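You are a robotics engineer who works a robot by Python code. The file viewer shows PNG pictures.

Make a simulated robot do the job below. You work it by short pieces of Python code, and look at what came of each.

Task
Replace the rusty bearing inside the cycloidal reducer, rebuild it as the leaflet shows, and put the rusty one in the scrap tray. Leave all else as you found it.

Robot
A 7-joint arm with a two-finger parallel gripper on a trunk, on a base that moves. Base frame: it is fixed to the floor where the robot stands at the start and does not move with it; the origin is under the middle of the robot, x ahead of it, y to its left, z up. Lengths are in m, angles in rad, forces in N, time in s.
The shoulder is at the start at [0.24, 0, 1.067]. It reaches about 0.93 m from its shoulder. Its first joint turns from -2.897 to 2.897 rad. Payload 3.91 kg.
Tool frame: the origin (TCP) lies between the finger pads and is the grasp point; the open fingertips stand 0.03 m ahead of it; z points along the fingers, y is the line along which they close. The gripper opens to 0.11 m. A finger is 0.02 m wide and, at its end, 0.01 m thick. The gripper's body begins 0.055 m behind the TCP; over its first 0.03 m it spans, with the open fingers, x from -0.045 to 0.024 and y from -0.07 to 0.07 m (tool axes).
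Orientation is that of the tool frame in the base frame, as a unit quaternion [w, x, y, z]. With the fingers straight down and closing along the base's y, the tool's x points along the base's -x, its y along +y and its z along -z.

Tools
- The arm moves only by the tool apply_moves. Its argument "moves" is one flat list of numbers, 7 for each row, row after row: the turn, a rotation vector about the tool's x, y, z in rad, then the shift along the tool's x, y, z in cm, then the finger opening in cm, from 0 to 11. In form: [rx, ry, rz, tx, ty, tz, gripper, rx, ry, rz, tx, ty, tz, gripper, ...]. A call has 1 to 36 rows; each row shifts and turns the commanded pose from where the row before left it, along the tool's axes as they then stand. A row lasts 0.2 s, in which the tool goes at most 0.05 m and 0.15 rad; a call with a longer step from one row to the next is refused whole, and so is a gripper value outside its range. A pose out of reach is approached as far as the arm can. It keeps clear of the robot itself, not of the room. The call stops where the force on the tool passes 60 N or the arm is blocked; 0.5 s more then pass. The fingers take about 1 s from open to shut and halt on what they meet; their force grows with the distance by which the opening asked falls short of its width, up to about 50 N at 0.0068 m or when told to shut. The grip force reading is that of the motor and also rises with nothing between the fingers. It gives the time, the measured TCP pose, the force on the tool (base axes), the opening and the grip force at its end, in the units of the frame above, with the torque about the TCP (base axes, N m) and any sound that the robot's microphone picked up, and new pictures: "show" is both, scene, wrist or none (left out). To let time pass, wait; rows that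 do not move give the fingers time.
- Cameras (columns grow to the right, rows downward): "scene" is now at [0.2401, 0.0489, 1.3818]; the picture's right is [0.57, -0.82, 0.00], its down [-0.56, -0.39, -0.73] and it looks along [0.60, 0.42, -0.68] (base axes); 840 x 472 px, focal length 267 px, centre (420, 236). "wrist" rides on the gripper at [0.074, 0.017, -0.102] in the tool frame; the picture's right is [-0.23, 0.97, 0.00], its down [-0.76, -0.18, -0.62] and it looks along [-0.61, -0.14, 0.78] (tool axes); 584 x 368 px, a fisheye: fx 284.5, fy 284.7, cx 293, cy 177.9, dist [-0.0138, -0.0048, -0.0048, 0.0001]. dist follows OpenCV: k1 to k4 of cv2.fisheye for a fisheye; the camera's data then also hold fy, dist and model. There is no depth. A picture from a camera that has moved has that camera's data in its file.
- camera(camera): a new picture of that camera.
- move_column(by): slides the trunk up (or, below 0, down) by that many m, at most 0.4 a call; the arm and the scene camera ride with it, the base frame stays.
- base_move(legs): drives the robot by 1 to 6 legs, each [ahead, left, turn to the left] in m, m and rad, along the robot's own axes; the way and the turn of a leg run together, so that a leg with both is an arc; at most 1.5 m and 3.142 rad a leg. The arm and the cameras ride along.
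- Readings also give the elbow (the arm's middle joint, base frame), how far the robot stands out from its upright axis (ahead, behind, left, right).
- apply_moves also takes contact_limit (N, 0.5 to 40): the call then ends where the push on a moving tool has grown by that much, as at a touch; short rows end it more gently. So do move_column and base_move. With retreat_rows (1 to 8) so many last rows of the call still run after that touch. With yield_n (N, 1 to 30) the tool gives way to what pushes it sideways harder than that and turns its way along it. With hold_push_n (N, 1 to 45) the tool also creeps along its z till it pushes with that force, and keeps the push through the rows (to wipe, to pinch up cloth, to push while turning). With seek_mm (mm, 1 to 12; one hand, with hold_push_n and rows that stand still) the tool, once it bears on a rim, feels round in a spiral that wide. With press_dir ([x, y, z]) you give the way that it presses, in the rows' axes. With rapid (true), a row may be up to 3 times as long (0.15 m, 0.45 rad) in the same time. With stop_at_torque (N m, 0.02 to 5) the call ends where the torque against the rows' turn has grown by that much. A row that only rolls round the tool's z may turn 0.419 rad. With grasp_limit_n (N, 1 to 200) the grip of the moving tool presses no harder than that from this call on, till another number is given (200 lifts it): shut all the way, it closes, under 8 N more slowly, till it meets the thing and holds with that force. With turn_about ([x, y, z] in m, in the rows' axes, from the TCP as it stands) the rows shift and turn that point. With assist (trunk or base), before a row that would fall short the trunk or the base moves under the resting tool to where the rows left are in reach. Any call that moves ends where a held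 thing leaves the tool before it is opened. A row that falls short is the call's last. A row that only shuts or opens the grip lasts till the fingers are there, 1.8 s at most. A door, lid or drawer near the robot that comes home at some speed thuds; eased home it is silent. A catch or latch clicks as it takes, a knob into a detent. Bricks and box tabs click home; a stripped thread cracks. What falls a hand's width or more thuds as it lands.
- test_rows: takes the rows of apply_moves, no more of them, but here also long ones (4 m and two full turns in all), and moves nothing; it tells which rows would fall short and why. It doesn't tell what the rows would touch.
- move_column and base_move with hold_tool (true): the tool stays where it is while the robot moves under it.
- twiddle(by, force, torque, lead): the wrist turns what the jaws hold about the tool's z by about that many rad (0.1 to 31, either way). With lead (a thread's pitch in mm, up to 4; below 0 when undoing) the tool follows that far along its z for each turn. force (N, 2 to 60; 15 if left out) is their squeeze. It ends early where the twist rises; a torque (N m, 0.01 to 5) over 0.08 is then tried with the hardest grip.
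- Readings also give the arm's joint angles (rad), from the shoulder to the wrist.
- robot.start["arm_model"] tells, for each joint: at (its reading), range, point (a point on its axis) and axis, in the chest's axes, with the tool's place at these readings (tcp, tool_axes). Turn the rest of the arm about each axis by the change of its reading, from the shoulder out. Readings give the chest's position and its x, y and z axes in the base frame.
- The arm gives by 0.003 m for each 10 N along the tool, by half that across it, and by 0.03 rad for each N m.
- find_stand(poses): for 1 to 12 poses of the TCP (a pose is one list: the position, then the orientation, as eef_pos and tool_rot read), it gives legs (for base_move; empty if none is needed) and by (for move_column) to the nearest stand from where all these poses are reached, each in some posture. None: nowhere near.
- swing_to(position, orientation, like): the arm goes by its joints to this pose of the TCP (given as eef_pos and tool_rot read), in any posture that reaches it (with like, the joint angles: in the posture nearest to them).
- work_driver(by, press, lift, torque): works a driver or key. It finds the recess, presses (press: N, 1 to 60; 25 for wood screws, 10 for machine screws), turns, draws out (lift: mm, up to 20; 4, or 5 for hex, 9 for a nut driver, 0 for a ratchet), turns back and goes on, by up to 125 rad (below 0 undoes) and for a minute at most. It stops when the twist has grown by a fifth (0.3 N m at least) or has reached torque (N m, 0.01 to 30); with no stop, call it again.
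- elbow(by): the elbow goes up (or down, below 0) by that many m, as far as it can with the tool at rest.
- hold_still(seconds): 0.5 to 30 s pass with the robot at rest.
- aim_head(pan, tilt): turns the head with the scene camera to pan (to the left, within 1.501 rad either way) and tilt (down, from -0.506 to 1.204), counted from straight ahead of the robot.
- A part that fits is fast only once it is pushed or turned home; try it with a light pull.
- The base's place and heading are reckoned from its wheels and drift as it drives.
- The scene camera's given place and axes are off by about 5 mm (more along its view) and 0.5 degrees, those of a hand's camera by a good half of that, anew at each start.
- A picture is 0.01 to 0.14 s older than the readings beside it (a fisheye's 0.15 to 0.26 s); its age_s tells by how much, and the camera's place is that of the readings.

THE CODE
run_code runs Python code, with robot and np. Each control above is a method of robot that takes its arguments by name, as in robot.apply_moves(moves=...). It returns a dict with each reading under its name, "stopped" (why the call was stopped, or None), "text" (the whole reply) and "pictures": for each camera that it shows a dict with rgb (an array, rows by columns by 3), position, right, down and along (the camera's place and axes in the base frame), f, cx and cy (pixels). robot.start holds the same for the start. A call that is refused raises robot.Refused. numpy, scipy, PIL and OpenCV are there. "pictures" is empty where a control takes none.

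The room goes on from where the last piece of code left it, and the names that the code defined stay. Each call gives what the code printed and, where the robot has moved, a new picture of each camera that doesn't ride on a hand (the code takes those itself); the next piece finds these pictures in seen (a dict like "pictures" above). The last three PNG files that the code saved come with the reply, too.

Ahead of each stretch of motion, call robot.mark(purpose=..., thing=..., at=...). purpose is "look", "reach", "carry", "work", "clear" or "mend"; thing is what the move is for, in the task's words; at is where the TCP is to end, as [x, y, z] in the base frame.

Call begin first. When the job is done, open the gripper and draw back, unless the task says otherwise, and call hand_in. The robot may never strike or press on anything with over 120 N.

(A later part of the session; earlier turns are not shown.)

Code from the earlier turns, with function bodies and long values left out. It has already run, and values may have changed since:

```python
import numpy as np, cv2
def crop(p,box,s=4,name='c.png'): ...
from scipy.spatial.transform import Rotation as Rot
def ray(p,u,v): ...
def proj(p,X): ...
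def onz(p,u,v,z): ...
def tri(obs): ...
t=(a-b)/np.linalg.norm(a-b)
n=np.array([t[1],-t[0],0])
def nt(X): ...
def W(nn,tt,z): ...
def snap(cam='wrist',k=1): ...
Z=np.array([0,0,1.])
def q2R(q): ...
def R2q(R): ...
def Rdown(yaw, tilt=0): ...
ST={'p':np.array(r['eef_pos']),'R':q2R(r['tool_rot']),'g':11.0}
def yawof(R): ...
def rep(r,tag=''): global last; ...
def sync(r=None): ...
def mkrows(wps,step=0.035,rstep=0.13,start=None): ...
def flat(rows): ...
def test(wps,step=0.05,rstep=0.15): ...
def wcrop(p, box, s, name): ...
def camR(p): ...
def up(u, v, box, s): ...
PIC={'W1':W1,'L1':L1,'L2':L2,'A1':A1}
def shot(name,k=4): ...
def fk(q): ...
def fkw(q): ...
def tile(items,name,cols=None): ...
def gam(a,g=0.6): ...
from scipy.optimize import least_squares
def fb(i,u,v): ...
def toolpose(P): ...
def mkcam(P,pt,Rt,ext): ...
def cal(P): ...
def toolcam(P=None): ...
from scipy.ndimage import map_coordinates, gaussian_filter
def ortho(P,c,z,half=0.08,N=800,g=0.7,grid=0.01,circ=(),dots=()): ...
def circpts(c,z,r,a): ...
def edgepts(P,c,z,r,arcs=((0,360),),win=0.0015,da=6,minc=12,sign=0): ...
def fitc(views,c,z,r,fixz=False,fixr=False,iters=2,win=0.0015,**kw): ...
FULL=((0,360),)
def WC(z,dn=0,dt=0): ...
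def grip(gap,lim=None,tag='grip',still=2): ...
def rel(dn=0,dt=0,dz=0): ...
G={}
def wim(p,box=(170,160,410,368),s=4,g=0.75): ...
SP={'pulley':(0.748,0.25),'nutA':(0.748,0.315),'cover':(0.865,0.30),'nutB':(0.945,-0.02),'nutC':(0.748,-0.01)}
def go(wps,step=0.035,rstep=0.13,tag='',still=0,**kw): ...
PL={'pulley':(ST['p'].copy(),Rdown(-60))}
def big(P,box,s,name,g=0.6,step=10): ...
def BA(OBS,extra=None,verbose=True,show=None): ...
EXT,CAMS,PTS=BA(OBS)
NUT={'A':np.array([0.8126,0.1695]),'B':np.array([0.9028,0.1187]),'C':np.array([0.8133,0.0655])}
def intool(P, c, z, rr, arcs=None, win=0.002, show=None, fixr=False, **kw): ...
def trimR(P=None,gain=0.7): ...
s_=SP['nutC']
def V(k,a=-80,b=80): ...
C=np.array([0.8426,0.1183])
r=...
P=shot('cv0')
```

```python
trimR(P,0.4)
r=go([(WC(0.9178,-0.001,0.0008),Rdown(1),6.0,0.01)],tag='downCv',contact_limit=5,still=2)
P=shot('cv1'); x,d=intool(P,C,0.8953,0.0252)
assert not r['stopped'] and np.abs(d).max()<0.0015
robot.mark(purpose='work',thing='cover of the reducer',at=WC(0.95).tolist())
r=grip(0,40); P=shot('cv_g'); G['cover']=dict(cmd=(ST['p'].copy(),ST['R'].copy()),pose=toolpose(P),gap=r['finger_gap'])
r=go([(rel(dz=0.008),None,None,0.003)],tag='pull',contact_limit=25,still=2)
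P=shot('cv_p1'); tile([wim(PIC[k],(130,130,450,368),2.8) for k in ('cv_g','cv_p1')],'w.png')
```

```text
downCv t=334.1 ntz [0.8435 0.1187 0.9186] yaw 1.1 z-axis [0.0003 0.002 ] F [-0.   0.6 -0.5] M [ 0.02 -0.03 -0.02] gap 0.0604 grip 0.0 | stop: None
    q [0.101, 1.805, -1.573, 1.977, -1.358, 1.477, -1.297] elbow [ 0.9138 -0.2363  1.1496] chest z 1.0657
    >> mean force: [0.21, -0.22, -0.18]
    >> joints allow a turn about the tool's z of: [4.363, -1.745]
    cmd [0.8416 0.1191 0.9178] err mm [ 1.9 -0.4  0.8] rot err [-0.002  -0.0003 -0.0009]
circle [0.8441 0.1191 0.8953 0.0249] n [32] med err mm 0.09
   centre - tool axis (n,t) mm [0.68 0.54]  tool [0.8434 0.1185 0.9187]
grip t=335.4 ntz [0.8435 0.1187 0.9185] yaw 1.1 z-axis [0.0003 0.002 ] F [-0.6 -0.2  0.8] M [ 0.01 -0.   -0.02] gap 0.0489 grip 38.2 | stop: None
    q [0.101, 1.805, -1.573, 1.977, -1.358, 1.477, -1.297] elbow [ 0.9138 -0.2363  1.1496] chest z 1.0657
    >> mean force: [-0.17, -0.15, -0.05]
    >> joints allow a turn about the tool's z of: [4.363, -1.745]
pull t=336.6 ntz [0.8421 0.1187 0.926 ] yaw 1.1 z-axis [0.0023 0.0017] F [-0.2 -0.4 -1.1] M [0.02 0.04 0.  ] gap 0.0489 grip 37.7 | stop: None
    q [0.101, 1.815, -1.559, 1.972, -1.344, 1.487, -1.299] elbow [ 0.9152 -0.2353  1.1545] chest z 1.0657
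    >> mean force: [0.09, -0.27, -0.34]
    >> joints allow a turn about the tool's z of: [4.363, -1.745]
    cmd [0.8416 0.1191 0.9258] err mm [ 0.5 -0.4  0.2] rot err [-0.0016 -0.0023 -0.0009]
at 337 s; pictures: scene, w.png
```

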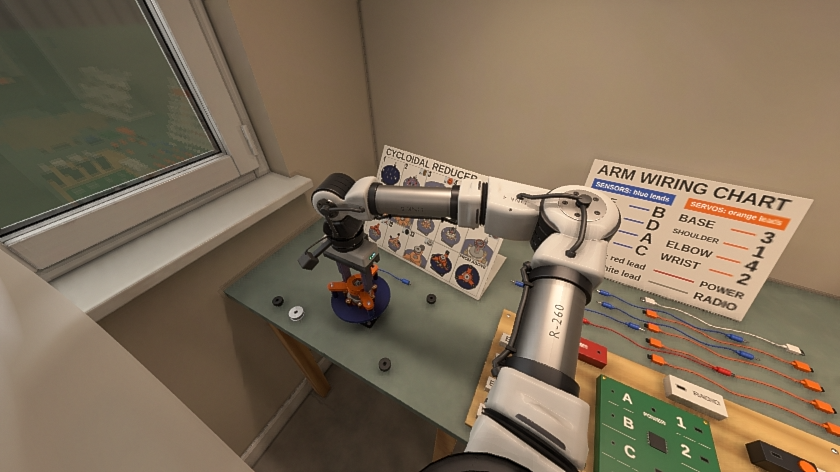

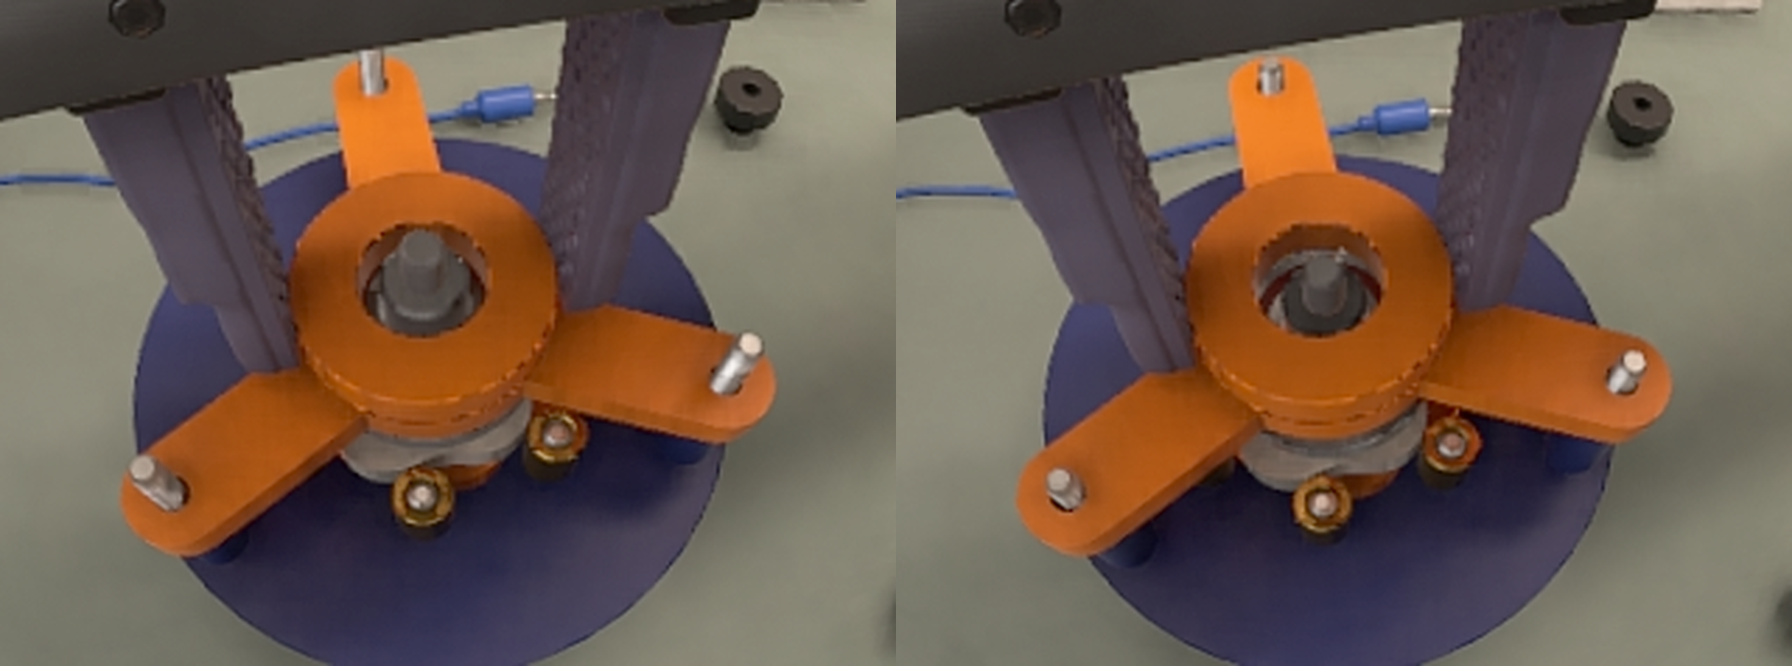

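```python
s_=SP['cover']
robot.mark(purpose='carry',thing='cover of the reducer',at=W(*s_,0.84).tolist())
r=go([(rel(dz=0.02),None,None,0.007),(rel(dz=0.04),None,None,0.02),(W(0.86,0.26,0.962),None),(W(0.865,0.295,0.935),None),(W(*s_,0.90),None),(W(*s_,0.853),None,None,0.024)],tag='carry')
r=go([(W(*s_,0.828),None,None,0.002)],tag='touch',contact_limit=3)
P=shot('cv_set'); PL['cover']=(ST['p'].copy(),ST['R'].copy())
wim(P,(100,130,584,368),3).save('w.png')
```

```text
carry t=340.0 ntz [0.8648 0.3002 0.8528] yaw 1.1 z-axis [0.0023 0.0017] F [ 0.3  0.1 -0.2] M [0.01 0.01 0.01] gap 0.0489 grip 37.8 | stop: None
    q [-0.408, 1.669, -1.721, 1.309, -1.44, 1.452, -1.461] elbow [ 0.877  -0.0597  1.0938] chest z 1.0657
    >> joints allow a turn about the tool's z of: [4.538, -1.396]
    cmd [0.865 0.3   0.853] err mm [-0.2  0.2 -0.2] rot err [-0.0016 -0.0023 -0.0009]
touch t=342.4 ntz [0.8645 0.3002 0.8405] yaw 1.1 z-axis [0.0003 0.002 ] F [-0.9  0.1  0.5] M [ 0.01 -0.03 -0.01] gap 0.0489 grip 37.5 | stop: stopped in row 10: the force on the tool changed by as much as was asked; the commanded pose now lies on the row's line, as far along as the tool got
    q [-0.412, 1.651, -1.733, 1.306, -1.452, 1.435, -1.459] elbow [ 0.8784 -0.0587  1.0866] chest z 1.0656
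    >> joints allow a turn about the tool's z of: [4.538, -1.396]
    >> stopped in row 10: the force on the tool changed by as much as was asked; the commanded pose now lies on the row's line, as far along as the tool got
    cmd [0.865  0.3    0.8405] err mm [-0.5  0.2  0. ] rot err [-0.002  -0.0003 -0.0009]
at 342 s; pictures: scene, w.png
```

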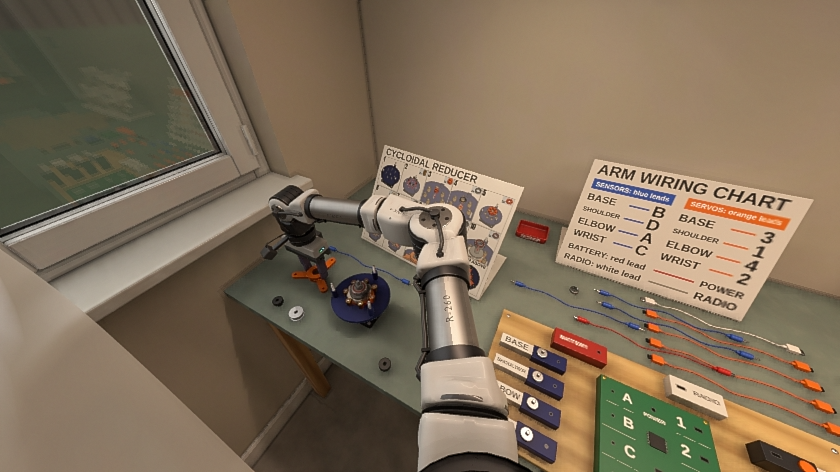

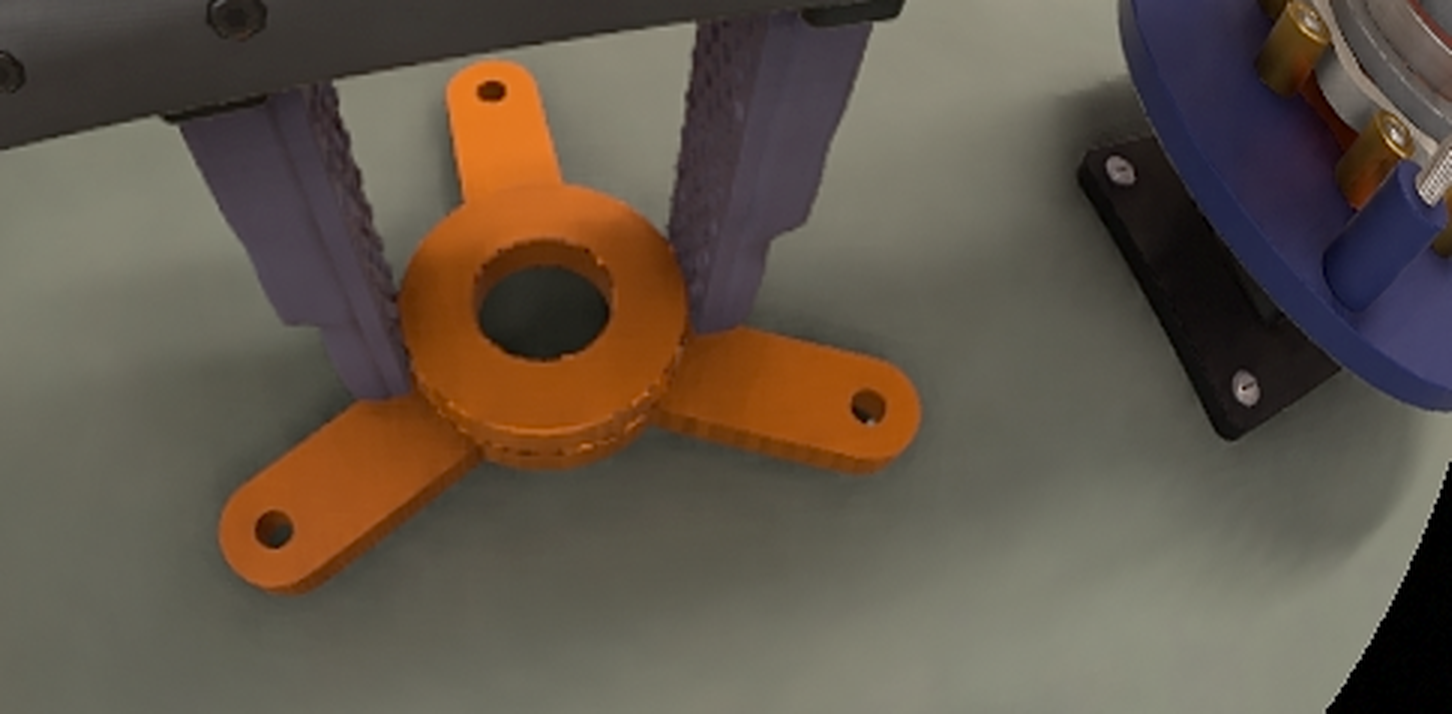

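```python
robot.mark(purpose='clear',thing='cover of the reducer',at=W(*s_,0.87).tolist())
r=grip(6.0,still=0,tag='open'); shot('cv_rel')
robot.mark(purpose='reach',thing='output bearing',at=WC(0.912).tolist())
r=go([(W(*s_,0.88),None),(W(0.862,0.275,0.948),None,5.0),(W(0.846,0.15,0.955),None),(WC(0.946),Rdown(1))],tag='toBrg',still=2)
P=shot('bg0'); wim(P,(160,150,420,368),6).save('w.png')
ortho(cal(P),C,0.886,0.05,1000).save('a.png')
```

```text
open t=342.9 ntz [0.8645 0.3002 0.8405] yaw 1.1 z-axis [0.0023 0.0017] F [-0.1 -0.5  0.5] M [-0.   -0.01  0.01] gap 0.0598 grip 0.0 | stop: None
    q [-0.412, 1.651, -1.733, 1.306, -1.452, 1.435, -1.459] elbow [ 0.8784 -0.0587  1.0866] chest z 1.0657
    >> mean force: [-0.22, -0.38, 0.11]
    >> joints allow a turn about the tool's z of: [4.538, -1.396]
toBrg t=346.1 ntz [0.8434 0.1192 0.9438] yaw 1.1 z-axis [0.0028 0.0056] F [-0.1  0.9  0. ] M [0.01 0.02 0.  ] gap 0.0495 grip 0.0 | stop: None
    q [0.106, 1.829, -1.524, 1.96, -1.316, 1.513, -1.309] elbow [ 0.9082 -0.2362  1.1594] chest z 1.0657
    >> mean force: [0.26, -0.33, -0.35]
    >> joints allow a turn about the tool's z of: [4.363, -1.745]
    cmd [0.8426 0.1183 0.946 ] err mm [ 0.8  0.9 -2.2] rot err [-0.0056 -0.0029 -0.0009]
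at 346 s; pictures: scene, w.png, a.png
```

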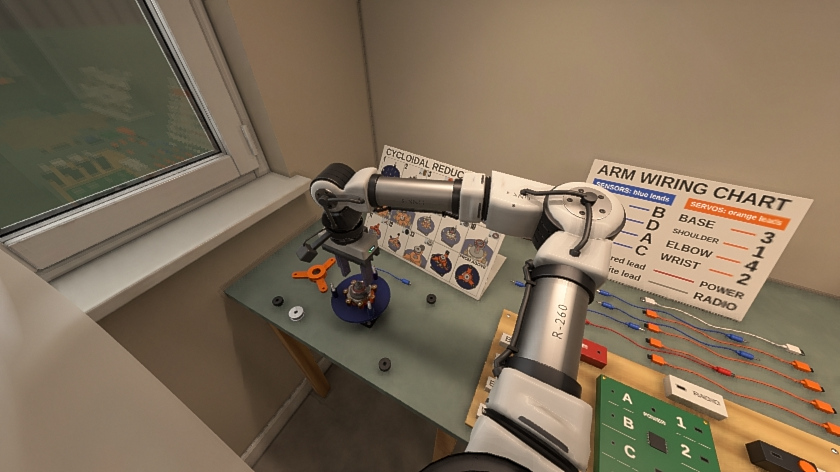

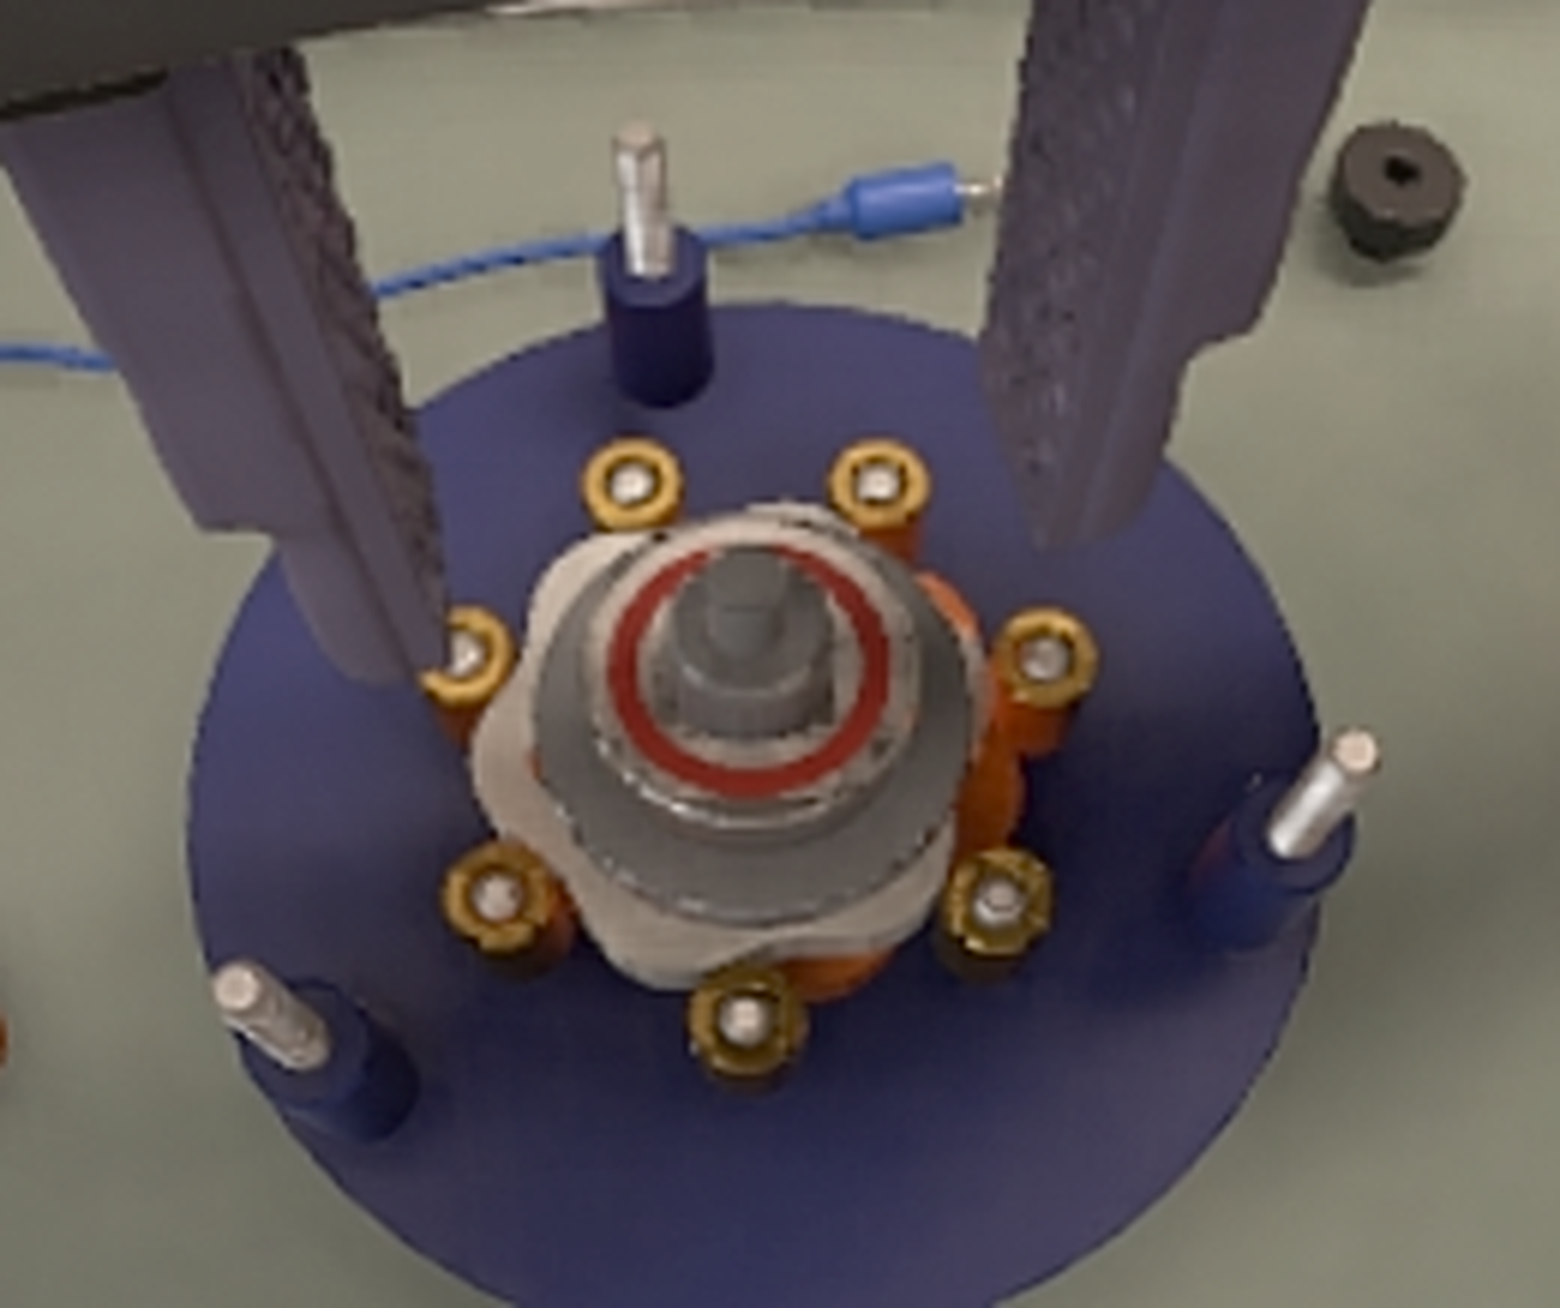

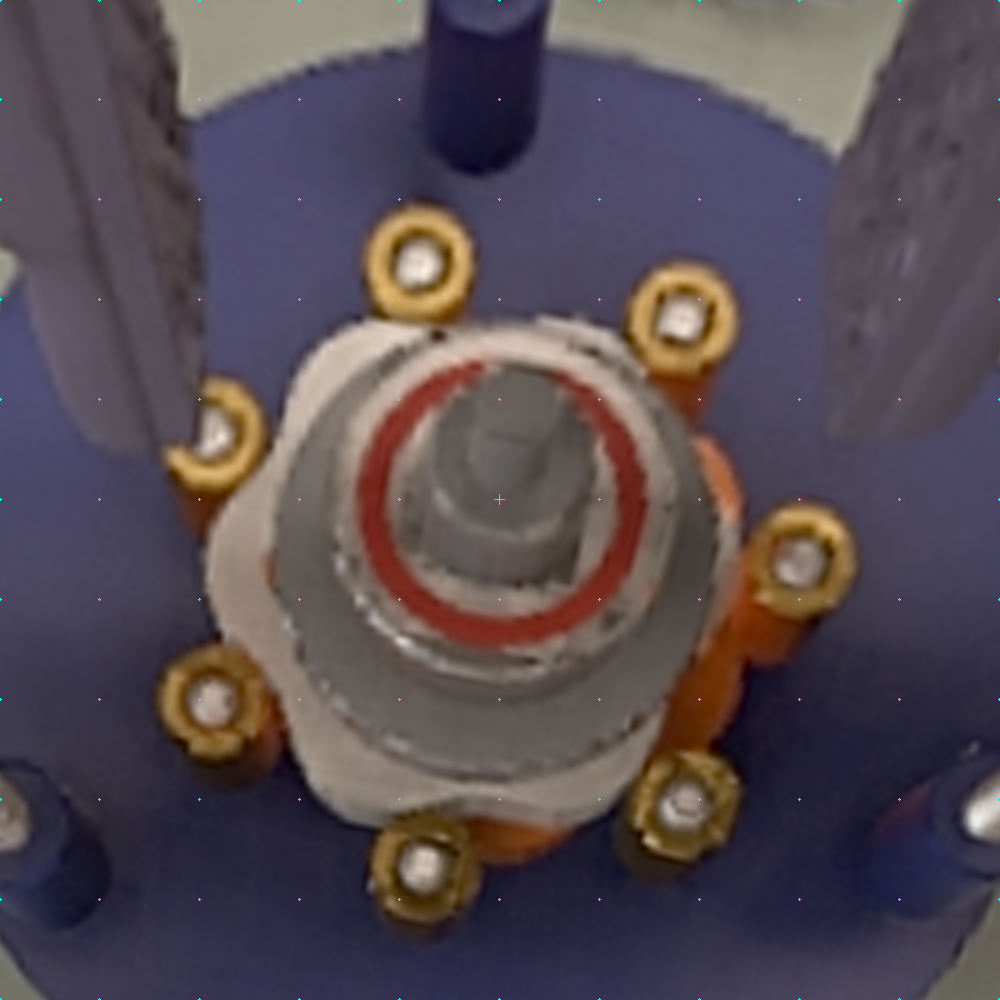

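```python
def patch(P,c,z,half,N):
    s=np.linspace(-half,half,N); nn,tt=np.meshgrid(c[0]+s,c[1]+s,indexing='ij')
    X=nn.reshape(-1,1)*n+tt.reshape(-1,1)*t+Z*z; uv=proj(P,X).astype(np.float32)
    ok=(uv[:,0]>1)&(uv[:,1]>1)&(uv[:,0]<582)&(uv[:,1]<366)
    return cv2.remap(P['rgb'].astype(np.float32),uv[:,0].reshape(N,N),uv[:,1].reshape(N,N),cv2.INTER_CUBIC),s,ok.all()
ZP=0.8693;RP=0.034;TH0=np.radians(13.6)
def pinxy(k): return C+RP*np.array([np.cos(TH0+k*2*np.pi/7),np.sin(TH0+k*2*np.pi/7)])
_s=np.arange(-30,31)*0.0002;_r=np.hypot(*np.meshgrid(_s,_s))
_T=np.where(_r<0.0024,-1.,0)/np.sum(_r<0.0024)+np.where((_r>0.0034)&(_r<0.0054),1.,0)/np.sum((_r>0.0034)&(_r<0.0054))
def findpin(c_,xy,z=None):
    z=z or ZP
    im,s,ok=patch(c_,xy,z,0.009,91)
    if not ok: return None
    sat=(im[...,0]+im[...,1]-2*im[...,2])/(im.sum(2)+30); sat=np.clip(sat,0.1,0.55)
    sc=cv2.filter2D(sat,-1,_T.astype(np.float32))[30:61,30:61]; i,j=np.unravel_index(sc.argmax(),sc.shape)
    if not(0<i<30 and 0<j<30): return None
    di=0.5*(sc[i-1,j]-sc[i+1,j])/(sc[i-1,j]-2*sc[i,j]+sc[i+1,j]);dj=0.5*(sc[i,j-1]-sc[i,j+1])/(sc[i,j-1]-2*sc[i,j]+sc[i,j+1])
    q=xy+np.array([i+di-15,j+dj-15])*0.0002
    ring=map_coordinates(sat,[30+i+22*np.cos(np.arange(16)*np.pi/8),30+j+22*np.sin(np.arange(16)*np.pi/8)],order=1)
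    return q,float(sc.max()),float(np.sort(ring)[1])
for k in ('bg0','cv0','cv_g','nC0','nA3','nB3','nB0','A1','A3','nA0'):
    c_=cal(PIC[k]); o=[]
    for i in range(7):
        f=findpin(c_,pinxy(i)); o.append('   --   ' if f is None or f[1]<0.2 else '(%.1f,%.1f|%.2f %.2f)'%(*((f[0]-pinxy(i))*1e3),f[1],f[2]))
    print(k,*o)
```

```text
bg0 (0.3,-0.1|0.34 0.43) (0.2,0.2|0.25 0.10) (0.2,0.2|0.36 0.45) (0.2,0.2|0.38 0.42) (-0.0,0.1|0.37 0.43) (-0.3,-0.2|0.37 0.48) (0.4,-0.3|0.33 0.42)
cv0    --    (-0.3,0.7|0.34 0.44)    --    (-0.8,0.4|0.37 0.47) (-0.9,0.4|0.32 0.50)    --       --   
cv_g    --       --       --    (1.1,0.6|0.39 0.49) (1.0,0.7|0.30 0.41)    --       --   
nC0    --       --       --       --    (-0.8,0.2|0.37 0.46) (-0.6,-0.1|0.30 0.30)    --   
nA3    --       --       --    (-0.5,1.2|0.35 0.40)    --       --       --   
nB3    --       --       --       --       --       --    (-0.3,0.8|0.36 0.49)
nB0 (-0.2,1.0|0.21 0.30) (0.0,0.1|0.36 0.48)    --    (-0.6,-0.3|0.36 0.46)    --       --    (-0.4,-0.7|0.31 0.53)
A1    --    (-0.6,-0.2|0.30 0.35)    --    (-0.7,0.0|0.29 0.35) (-1.4,0.1|0.23 0.39) (-0.5,-0.7|0.27 0.39) (-0.3,-0.4|0.25 0.32)
A3    --    (0.4,-0.3|0.34 0.46)    --    (0.4,0.1|0.31 0.50) (0.3,-0.4|0.26 0.10)    --       --   
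nA0    --       --       --    (-0.2,0.1|0.30 0.42) (-0.5,0.4|0.26 0.34)    --       --
at 346 s; pictures: none, as the robot has not moved
```

```python
ZPL=0.8536;RPL=0.0702
def loc(P,verbose=True,plate=True):
    # pose of the tool in the reducer's (fixed) frame, from pins and plate edge
    pt,Rt=toolpose(P); x=np.zeros(6)
    for it in range(2):
        c_=mkcam(P,pt+x[:3],Rot.from_rotvec(x[3:]).as_matrix()@Rt,EXT); ob=[]
        for i in range(7):
            f=findpin(c_,pinxy(i))
            if f is not None and f[1]>0.24 and f[2]>0.28: ob.append((W(*pinxy(i),ZP),proj(c_,W(*f[0],ZP))[0]))
        E=[]
        if plate:
            yw=yawof(Rt); e=edgepts(c_,C,ZPL,RPL,((yw-110,yw+110),),win=0.002,da=4)
            for uv in e:
                X=onz(c_,*uv,ZPL); dd=(X-WC(ZPL));dd/=np.linalg.norm(dd)
                a_,b_=[map_coordinates(P['rgb'][...,2].astype(float)-P['rgb'][...,1],proj(c_,X+dd*s)[0][::-1,None],order=1)[0] for s in (-.002,.002)]
                if a_>6 and b_<-3: E.append(uv)
        def res(y):
            c2=mkcam(P,pt+y[:3],Rot.from_rotvec(y[3:]).as_matrix()@Rt,EXT)
            rs=[y[:2]/.0012,y[2:3]/.0006,y[3:]/.002]+[(proj(c2,X)[0]-uv)/.35 for X,uv in ob]
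            if len(E): rs.append([(np.linalg.norm(onz(c2,*uv,ZPL)-WC(ZPL))-RPL)/.0012 for uv in E])
            return np.concatenate(rs)
        s=least_squares(res,x,x_scale=1e-3,loss='soft_l1',f_scale=1.5);x=s.x
    p2,R2=pt+x[:3],Rot.from_rotvec(x[3:]).as_matrix()@Rt
    if verbose: print('loc: pins',len(ob),'edge',len(E),'shift mm',(nt(x[:3])*1e3).round(2),'rot',(x[3:]*1e3).round(1),'tool-C mm',((nt(p2)[:2]-C)*1e3).round(2),'z %.4f yaw %.2f'%(p2[2],yawof(R2)),'tilt',(nt(R2[:,2])[:2]*1e3).round(1),'cost %.1f'%s.cost)
    P['loc']=(p2,R2); return mkcam(P,p2,R2,EXT)
def conc(c_,z,rr,arcs,cen=None,win=0.001,**kw):
    cen=C if cen is None else cen
    x=fitc([(c_,arcs)],cen,z,rr,fixz=True,win=win,iters=3,**kw)
    o=nt(c_['position']); d=cen-o[:2]; k=((x[:2]-o[:2])@d)/(d@d); zz=o[2]-(o[2]-z)/k
    print('   -> z %.4f r %.4f lateral mm %.2f'%(zz,x[3]/k,1e3*np.cross(d/np.linalg.norm(d),x[:2]-cen))); return zz,x[3]/k
b0=loc(PIC['bg0'])
for k in ('cv0','cv_g','cv_p1','A3','pul_g'): loc(PIC[k])
conc(b0,0.885,0.0143,((40,320),)); conc(b0,0.885,0.0117,((60,300),),win=0.0008); conc(b0,0.885,0.0173,((-70,70),(80,280)),win=0.0008)
conc(b0,0.876,0.0245,((50,270),),win=0.002)
```

```text
loc: pins 6 edge 36 shift mm [-0.14  0.02  0.1 ] rot [ 0.7 -0.2  1.9] tool-C mm [1.46 0.45] z 0.9439 yaw 1.12 tilt [3.  5.8] cost 5.3
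loc: pins 3 edge 32 shift mm [ 0.8  -0.42 -0.4 ] rot [0.  0.3 0.4] tool-C mm [ 1.55 -1.17] z 0.9465 yaw 1.15 tilt [-2.1 -1.4] cost 2.2
loc: pins 2 edge 27 shift mm [-1.06 -0.62  0.02] rot [0.7 0.3 0.6] tool-C mm [-0.27 -0.43] z 0.9187 yaw 1.12 tilt [2.1 2.7] cost 2.1
loc: pins 2 edge 26 shift mm [-0.11  0.24  0.2 ] rot [ 0.6 -0.1  0.6] tool-C mm [-0.44  0.38] z 0.9265 yaw 1.11 tilt [2.9 1. ] cost 2.1
loc: pins 2 edge 40 shift mm [-0.39  0.23  0.46] rot [-0.2 -0.5  0.8] tool-C mm [ 0.09 -1.5 ] z 0.9291 yaw -59.94 tilt [3.4 2.3] cost 1.9
loc: pins 2 edge 35 shift mm [-0.25  0.26  0.06] rot [-0.2 -0.6  0.3] tool-C mm [ 0.33 -1.45] z 0.9287 yaw -59.97 tilt [3.5 2.4] cost 1.8
circle [0.8428 0.1181 0.885  0.0146] n [47] med err mm 0.08
   -> z 0.8855 r 0.0146 lateral mm -0.17
circle [0.8428 0.1181 0.885  0.0116] n [40] med err mm 0.06
   -> z 0.8855 r 0.0116 lateral mm -0.21
circle [0.8422 0.118  0.885  0.0175] n [56] med err mm 0.12
   -> z 0.8841 r 0.0176 lateral mm -0.33
circle [0.8405 0.1184 0.876  0.0238] n [36] med err mm 0.11
   -> z 0.8710 r 0.0245 lateral mm -0.19
at 346 s; pictures: none, as the robot has not moved
```

```python
trimR(PIC['bg0'],0.4)
r=go([(WC(0.925,-0.0006,-0.0002),Rdown(1),4.5,0.021),(WC(0.9078,-0.0006,-0.0002),None,None,0.006)],tag='downBg',contact_limit=5,still=2)
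P=shot('bg1'); loc(P)
assert not r['stopped'] and np.abs(nt(P['loc'][0])[:2]-C).max()<0.0015
robot.mark(purpose='work',thing='output bearing',at=WC(0.945).tolist())
r=grip(0,40); P=shot('bg_g'); loc(P); G['bigbrg']=dict(cmd=(ST['p'].copy(),ST['R'].copy()),pose=P['loc'],gap=r['finger_gap'])
r=go([(rel(dz=0.006),None,None,0.002)],tag='pull',contact_limit=25,still=2)
P=shot('bg_p1'); tile([wim(PIC[k],(190,170,390,330),4.5) for k in ('bg_g','bg_p1')],'w.png')
```

```text
downBg t=348.2 ntz [0.8425 0.1188 0.907 ] yaw 1.1 z-axis [0.0026 0.0037] F [-0.3 -0.4  0.1] M [ 0.03 -0.01 -0.02] gap 0.0447 grip 0.1 | stop: None
    q [0.103, 1.787, -1.588, 1.986, -1.382, 1.464, -1.29] elbow [ 0.9148 -0.2345  1.1436] chest z 1.0657
    >> mean force: [-0.72, -0.38, -0.38]
    >> joints allow a turn about the tool's z of: [4.363, -1.745]
    cmd [0.842  0.1181 0.9078] err mm [ 0.5  0.7 -0.8] rot err [-0.0036 -0.0026 -0.0009]
loc: pins 5 edge 28 shift mm [-0.73 -0.5  -0.08] rot [ 0.8 -0.3  1.1] tool-C mm [-0.86 -0.9 ] z 0.9073 yaw 1.10 tilt [3.2 4.9] cost 3.9
grip t=350.0 ntz [0.8428 0.1188 0.907 ] yaw 1.1 z-axis [-0.0056  0.0028] F [-0.   0.2 -1. ] M [-0.01 -0.01  0.01] gap 0.0339 grip 39.0 | stop: None
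    q [0.101, 1.785, -1.588, 1.979, -1.374, 1.468, -1.295] elbow [ 0.9145 -0.2332  1.1444] chest z 1.0657
    >> mean force: [-0.02, -0.18, 0.18]
    >> joints allow a turn about the tool's z of: [4.363, -1.745]
loc: pins 4 edge 32 shift mm [-0.16 -1.56  0.11] rot [ 0.9 -0.3  0.7] tool-C mm [-0.63 -0.92] z 0.9075 yaw 1.11 tilt [-4.4  3. ] cost 5.8
pull t=351.2 ntz [0.8416 0.1175 0.9141] yaw 1.1 z-axis [-0.0056  0.0028] F [ 0.2  0.3 -0.5] M [-0.   -0.01  0.03] gap 0.0339 grip 38.8 | stop: None
    q [0.105, 1.794, -1.576, 1.979, -1.361, 1.477, -1.299] elbow [ 0.9135 -0.2362  1.1437] chest z 1.0657
    >> mean force: [-0.36, 0.01, -0.16]
    >> joints allow a turn about the tool's z of: [4.363, -1.745]
    cmd [0.842  0.1181 0.9138] err mm [-0.4 -0.6  0.3] rot err [-0.0029  0.0056 -0.0009]
at 351 s; pictures: scene, w.png
```

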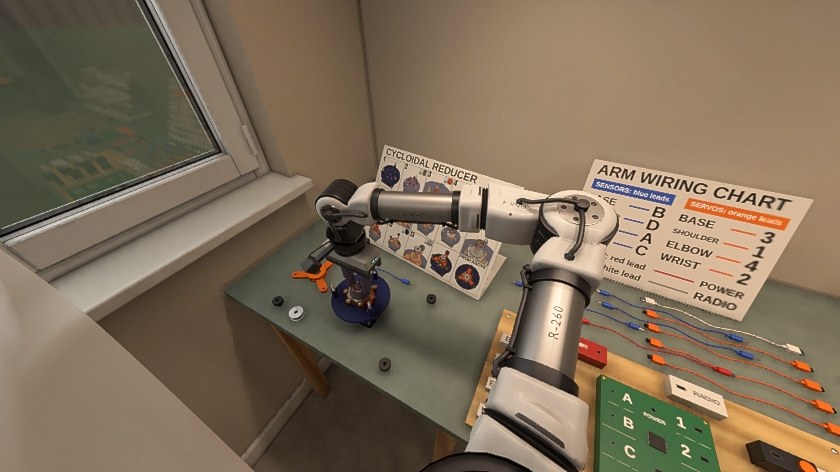

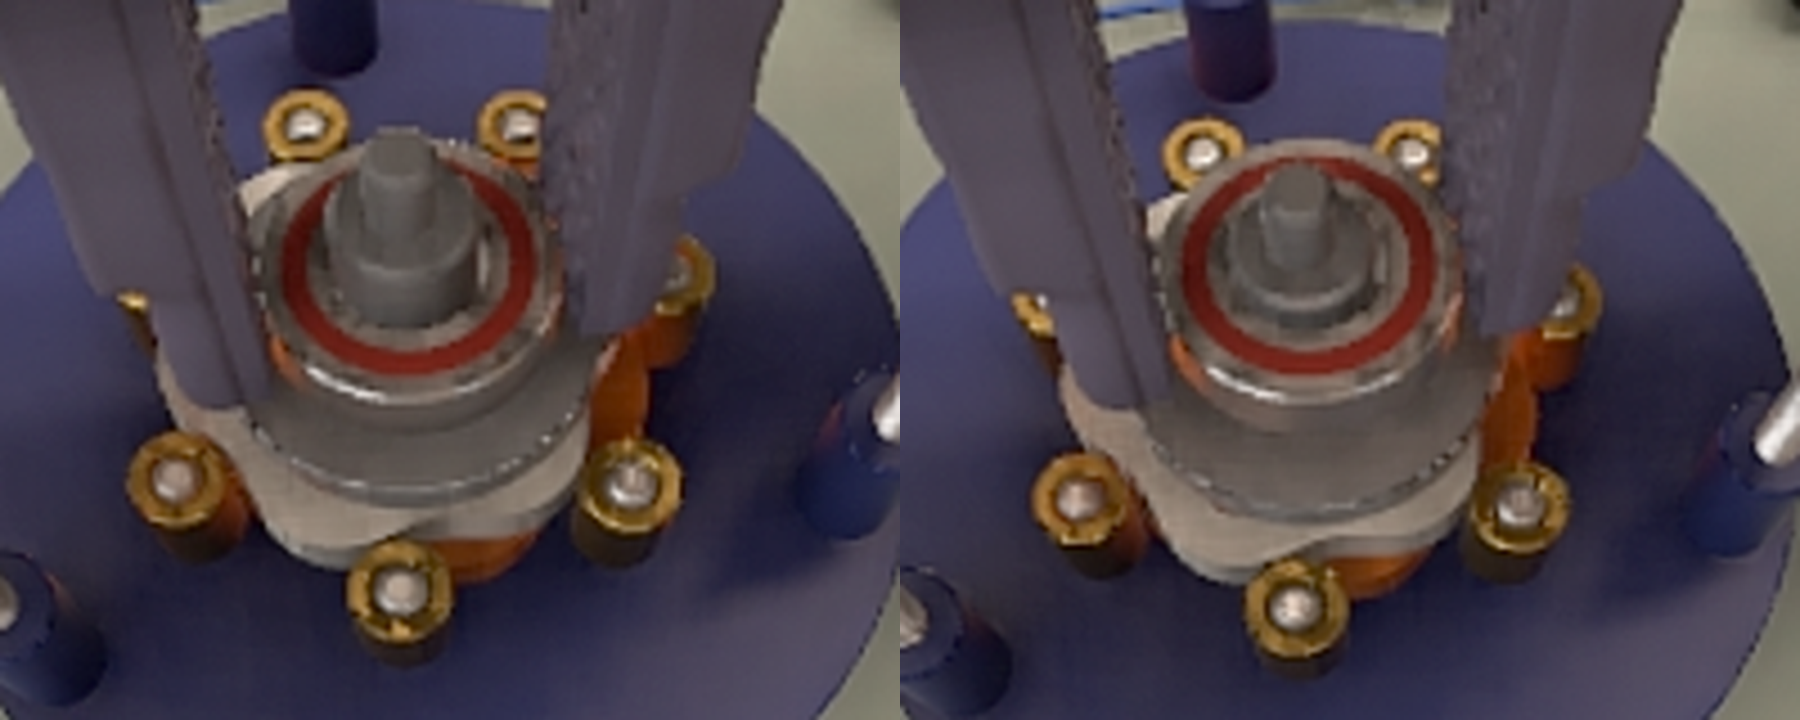

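```python
def park(name,s_,thing,ztouch,zclear,gap,Rp=None,slow=0.012,nm=None):
    SP[name]=s_; p0=nt(ST['p']); d=np.array(s_)-p0[:2]; L=np.linalg.norm(d); u=d/L
    Rp=ST['R'] if Rp is None else Rp
    robot.mark(purpose='carry',thing=thing,at=W(*s_,ztouch).tolist())
    wps=[(W(*p0[:2],min(p0[2]+slow,zclear-0.005)),None,None,0.006),(W(*p0[:2],zclear),None,None,0.02),(W(*(p0[:2]+u*0.03),zclear+0.008),None),(W(*(s_-u*0.04),zclear+0.002),Rp),(W(*(s_-u*0.008),zclear-0.03),None),(W(*s_,ztouch+0.04),None),(W(*s_,ztouch+0.008),None,None,0.017)]
    r=go(wps,tag='carry')
    assert not r['stopped']
    r=go([(W(*s_,ztouch-0.01),None,None,0.002)],tag='touch',contact_limit=3)
    P=shot(name+'_set'); PL[name]=(ST['p'].copy(),ST['R'].copy())
    assert r['stopped'] and abs(r['eef_pos'][2]-ztouch)<0.005
    robot.mark(purpose='clear',thing=thing,at=W(*s_,ztouch+0.04).tolist())
    r=grip(gap,still=0,tag='open'); shot(name+'_rel')
def back(target,R,gap,zclear=0.946,still=2,tag='back',zmid=None):
    p0=nt(ST['p']); d=nt(target)[:2]-p0[:2]; u=d/np.linalg.norm(d); zmid=zmid or max(zclear,nt(target)[2])+0.006
    return go([(W(*p0[:2],p0[2]+0.035),None),(W(*(p0[:2]+u*0.02),zclear),None,gap),(W(*(nt(target)[:2]-u*0.02),zmid),R),(target,R)],tag=tag,still=still)
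park('bigbrg',(0.94,-0.10),'output bearing',0.834,0.946,4.5)
robot.mark(purpose='reach',thing='output flange',at=WC(0.908).tolist())
r=back(WC(0.946),Rdown(1),3.2)
P=shot('of0'); c_=loc(P); tile([wim(PIC['bigbrg_rel'],(190,170,390,350),4),wim(P,(190,170,390,350),4)],'w.png')
ortho(c_,C,0.874,0.045,900).save('a.png')
```

```text
carry t=354.8 ntz [ 0.9405 -0.0993  0.8433] yaw 1.1 z-axis [-0.0026 -0.0037] F [ 0.   0.  -0.5] M [0.01 0.04 0.  ] gap 0.0339 grip 38.8 | stop: None
    q [0.726, 1.651, -1.667, 2.154, -1.555, 1.45, -1.74] elbow [ 0.8514 -0.4438  1.0915] chest z 1.0656
    >> joints allow a turn about the tool's z of: [4.712, -1.222]
    cmd [ 0.94  -0.1    0.842] err mm [0.5 0.7 1.3] rot err [ 0.0036  0.0026 -0.0009]
touch t=356.8 ntz [ 0.9404 -0.0992  0.8315] yaw 1.1 z-axis [-0.0026 -0.0037] F [ 0.4 -0.1  0.5] M [0.   0.01 0.01] gap 0.0339 grip 38.7 | stop: stopped in row 8: the force on the tool changed by as much as was asked; the commanded pose now lies on the row's line, as far along as the tool got
    q [0.723, 1.639, -1.691, 2.15, -1.578, 1.436, -1.738] elbow [ 0.8541 -0.4449  1.0862] chest z 1.0657
    >> joints allow a turn about the tool's z of: [4.712, -1.222]
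    >> stopped in row 8: the force on the tool changed by as much as was asked; the commanded pose now lies on the row's line, as far along as the tool got
    cmd [ 0.94   -0.1     0.8315] err mm [0.4 0.8 0. ] rot err [ 0.0036  0.0026 -0.0009]
open t=357.5 ntz [ 0.9404 -0.0992  0.8315] yaw 1.1 z-axis [-0.0026 -0.0037] F [-0.4  0.5  0. ] M [-0.   -0.01  0.01] gap 0.0448 grip 0.1 | stop: None
    q [0.723, 1.639, -1.691, 2.15, -1.578, 1.436, -1.738] elbow [ 0.8541 -0.4449  1.0862] chest z 1.0657
    >> mean force: [0.07, -0.03, 0.07]
    >> joints allow a turn about the tool's z of: [4.712, -1.222]
back t=360.3 ntz [0.8439 0.1181 0.9472] yaw 1.1 z-axis [-0.0006 -0.004 ] F [-0.1 -0.2 -0.1] M [ 0.    0.   -0.01] gap 0.0324 grip 0.0 | stop: None
    q [0.11, 1.838, -1.522, 1.96, -1.306, 1.518, -1.312] elbow [ 0.9116 -0.2374  1.1647] chest z 1.0657
    >> mean force: [-0.1, 0.37, -0.03]
    >> joints allow a turn about the tool's z of: [4.363, -1.745]
    cmd [0.8426 0.1183 0.946 ] err mm [ 1.3 -0.2  1.2] rot err [ 0.0039  0.0006 -0.0009]
loc: pins 6 edge 35 shift mm [-0.5  -0.74 -0.65] rot [0.4 0.1 0.7] tool-C mm [ 1.08 -1.42] z 0.9469 yaw 1.06 tilt [ 0.5 -3. ] cost 5.0
at 360 s; pictures: scene, w.png, a.png
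```

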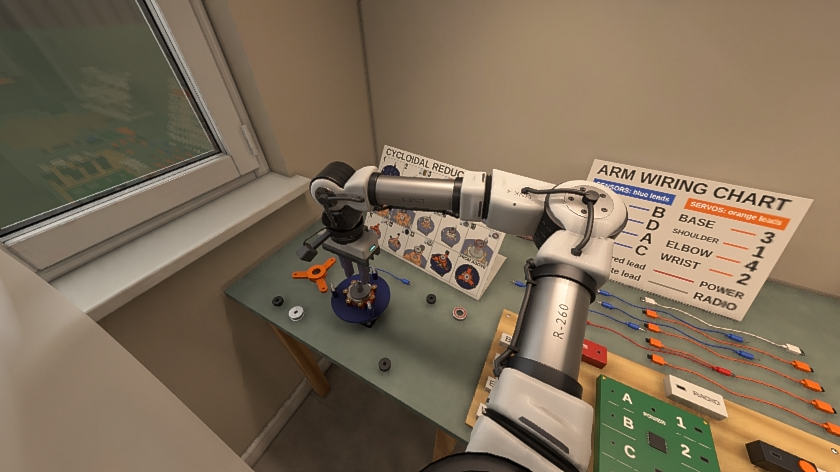

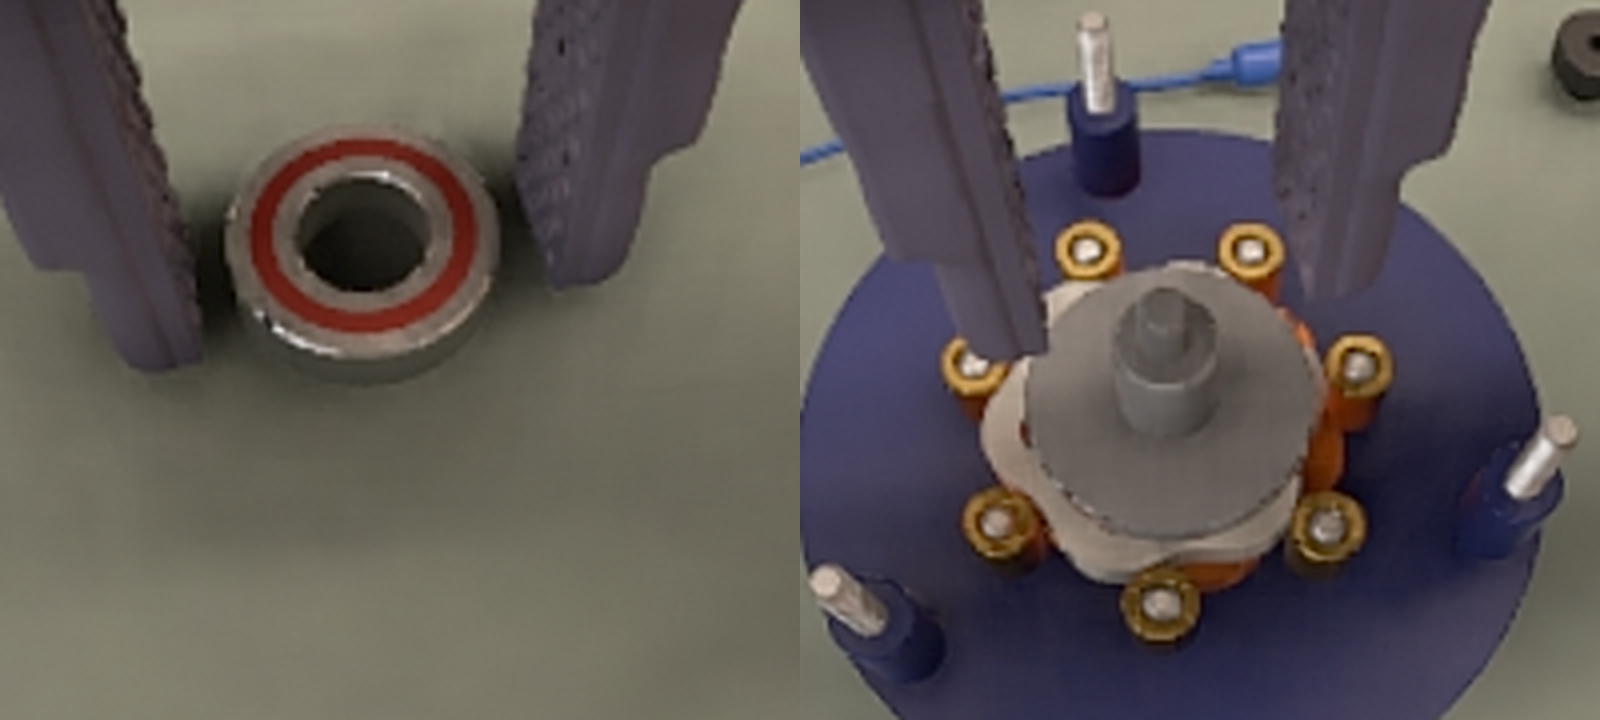

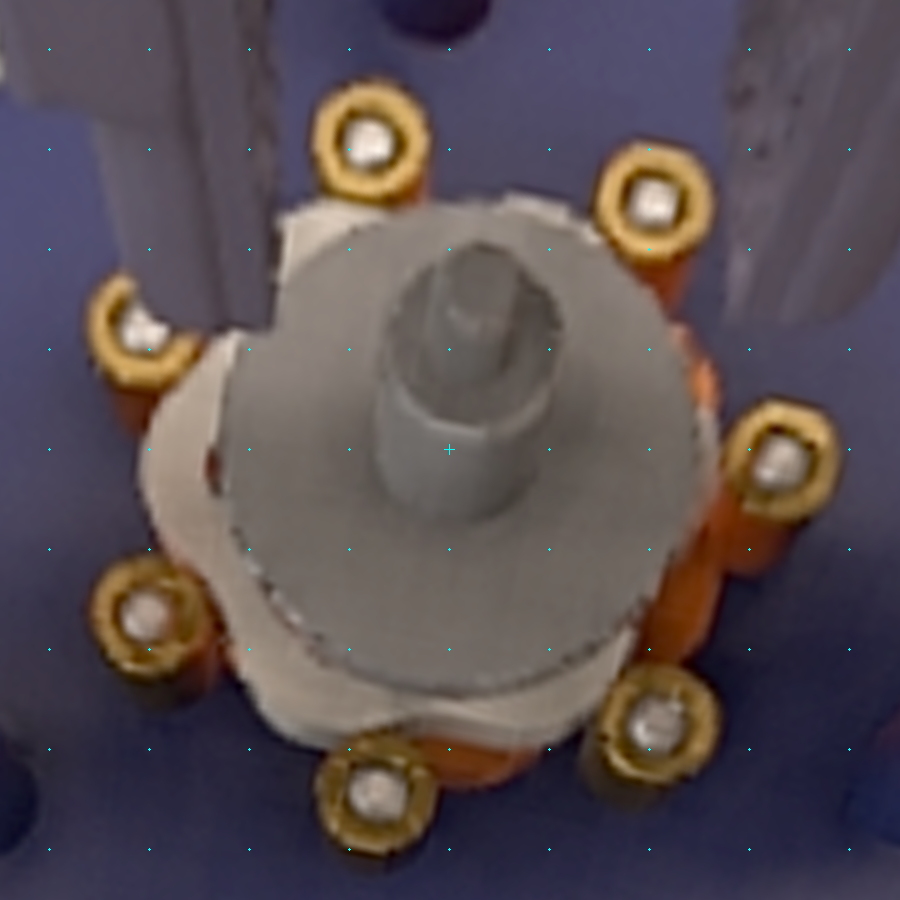

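```python
r=go([(WC(0.925,-0.0002,0.0004),Rdown(1),2.8,0.021),(WC(0.909,-0.0002,0.0004),None,None,0.008)],tag='downOf',contact_limit=5,still=2)
P=shot('of1'); loc(P)
assert not r['stopped'] and np.abs(nt(P['loc'][0])[:2]-C).max()<0.0018
robot.mark(purpose='work',thing='output flange',at=WC(0.96).tolist())
r=grip(0,40); P=shot('of_g'); loc(P); G['flange']=dict(cmd=(ST['p'].copy(),ST['R'].copy()),pose=P['loc'],gap=r['finger_gap'])
r=go([(rel(dz=0.02),None,None,0.004)],tag='pull',contact_limit=20,still=2)
P=shot('of_p1'); loc(P); tile([wim(PIC[k],(190,170,390,330),4.5) for k in ('of_g','of_p1')],'w.png')
```

```text
downOf t=362.3 ntz [0.8441 0.1179 0.9079] yaw 1.2 z-axis [ 0.0014 -0.0042] F [ 0.1 -0.1  0.7] M [ 0.    0.01 -0.02] gap 0.0285 grip 0.1 | stop: None
    q [0.099, 1.794, -1.592, 1.977, -1.374, 1.468, -1.297] elbow [ 0.9122 -0.2344  1.1415] chest z 1.0657
    >> mean force: [0.17, 0.3, 0.22]
    >> joints allow a turn about the tool's z of: [4.363, -1.745]
    cmd [0.8424 0.1187 0.909 ] err mm [ 1.7 -0.8 -1.1] rot err [ 0.0043 -0.0013 -0.0029]
loc: pins 4 edge 33 shift mm [-0.55 -0.29  0.11] rot [ 1.3 -0.2  0.4] tool-C mm [ 1.04 -1.14] z 0.9088 yaw 1.08 tilt [ 2.2 -2.1] cost 3.7
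grip t=363.7 ntz [0.8442 0.1179 0.9078] yaw 1.2 z-axis [-0.0006 -0.004 ] F [-0.2 -0.9  0. ] M [-0.01  0.01  0.  ] gap 0.0149 grip 37.9 | stop: None
    q [0.101, 1.794, -1.592, 1.977, -1.374, 1.468, -1.297] elbow [ 0.9122 -0.2344  1.1415] chest z 1.0657
    >> mean force: [0.02, -0.24, -0.05]
    >> joints allow a turn about the tool's z of: [4.363, -1.745]
loc: pins 5 edge 34 shift mm [-0.49 -0.33 -0.08] rot [ 2.1 -0.5  0.1] tool-C mm [ 1.14 -1.19] z 0.9085 yaw 1.06 tilt [ 1.7 -1.4] cost 7.0
pull t=365.3 ntz [0.8438 0.1169 0.9293] yaw 1.2 z-axis [-0.0006 -0.004 ] F [-0.1 -0.5 -0.5] M [0.03 0.02 0.01] gap 0.0149 grip 38.7 | stop: None
    q [0.105, 1.817, -1.553, 1.97, -1.337, 1.494, -1.304] elbow [ 0.9103 -0.2381  1.1547] chest z 1.0657
    >> mean force: [-0.16, -0.53, -0.17]
    >> joints allow a turn about the tool's z of: [4.363, -1.745]
    cmd [0.8424 0.1187 0.929 ] err mm [ 1.4 -1.8  0.3] rot err [ 0.0039  0.0006 -0.0029]
loc: pins 5 edge 35 shift mm [-0.53 -0.46 -0.46] rot [ 1.  -0.5  0.9] tool-C mm [ 0.79 -1.17] z 0.9283 yaw 1.15 tilt [ 0.9 -2.3] cost 5.5
at 365 s; pictures: scene, w.png
```

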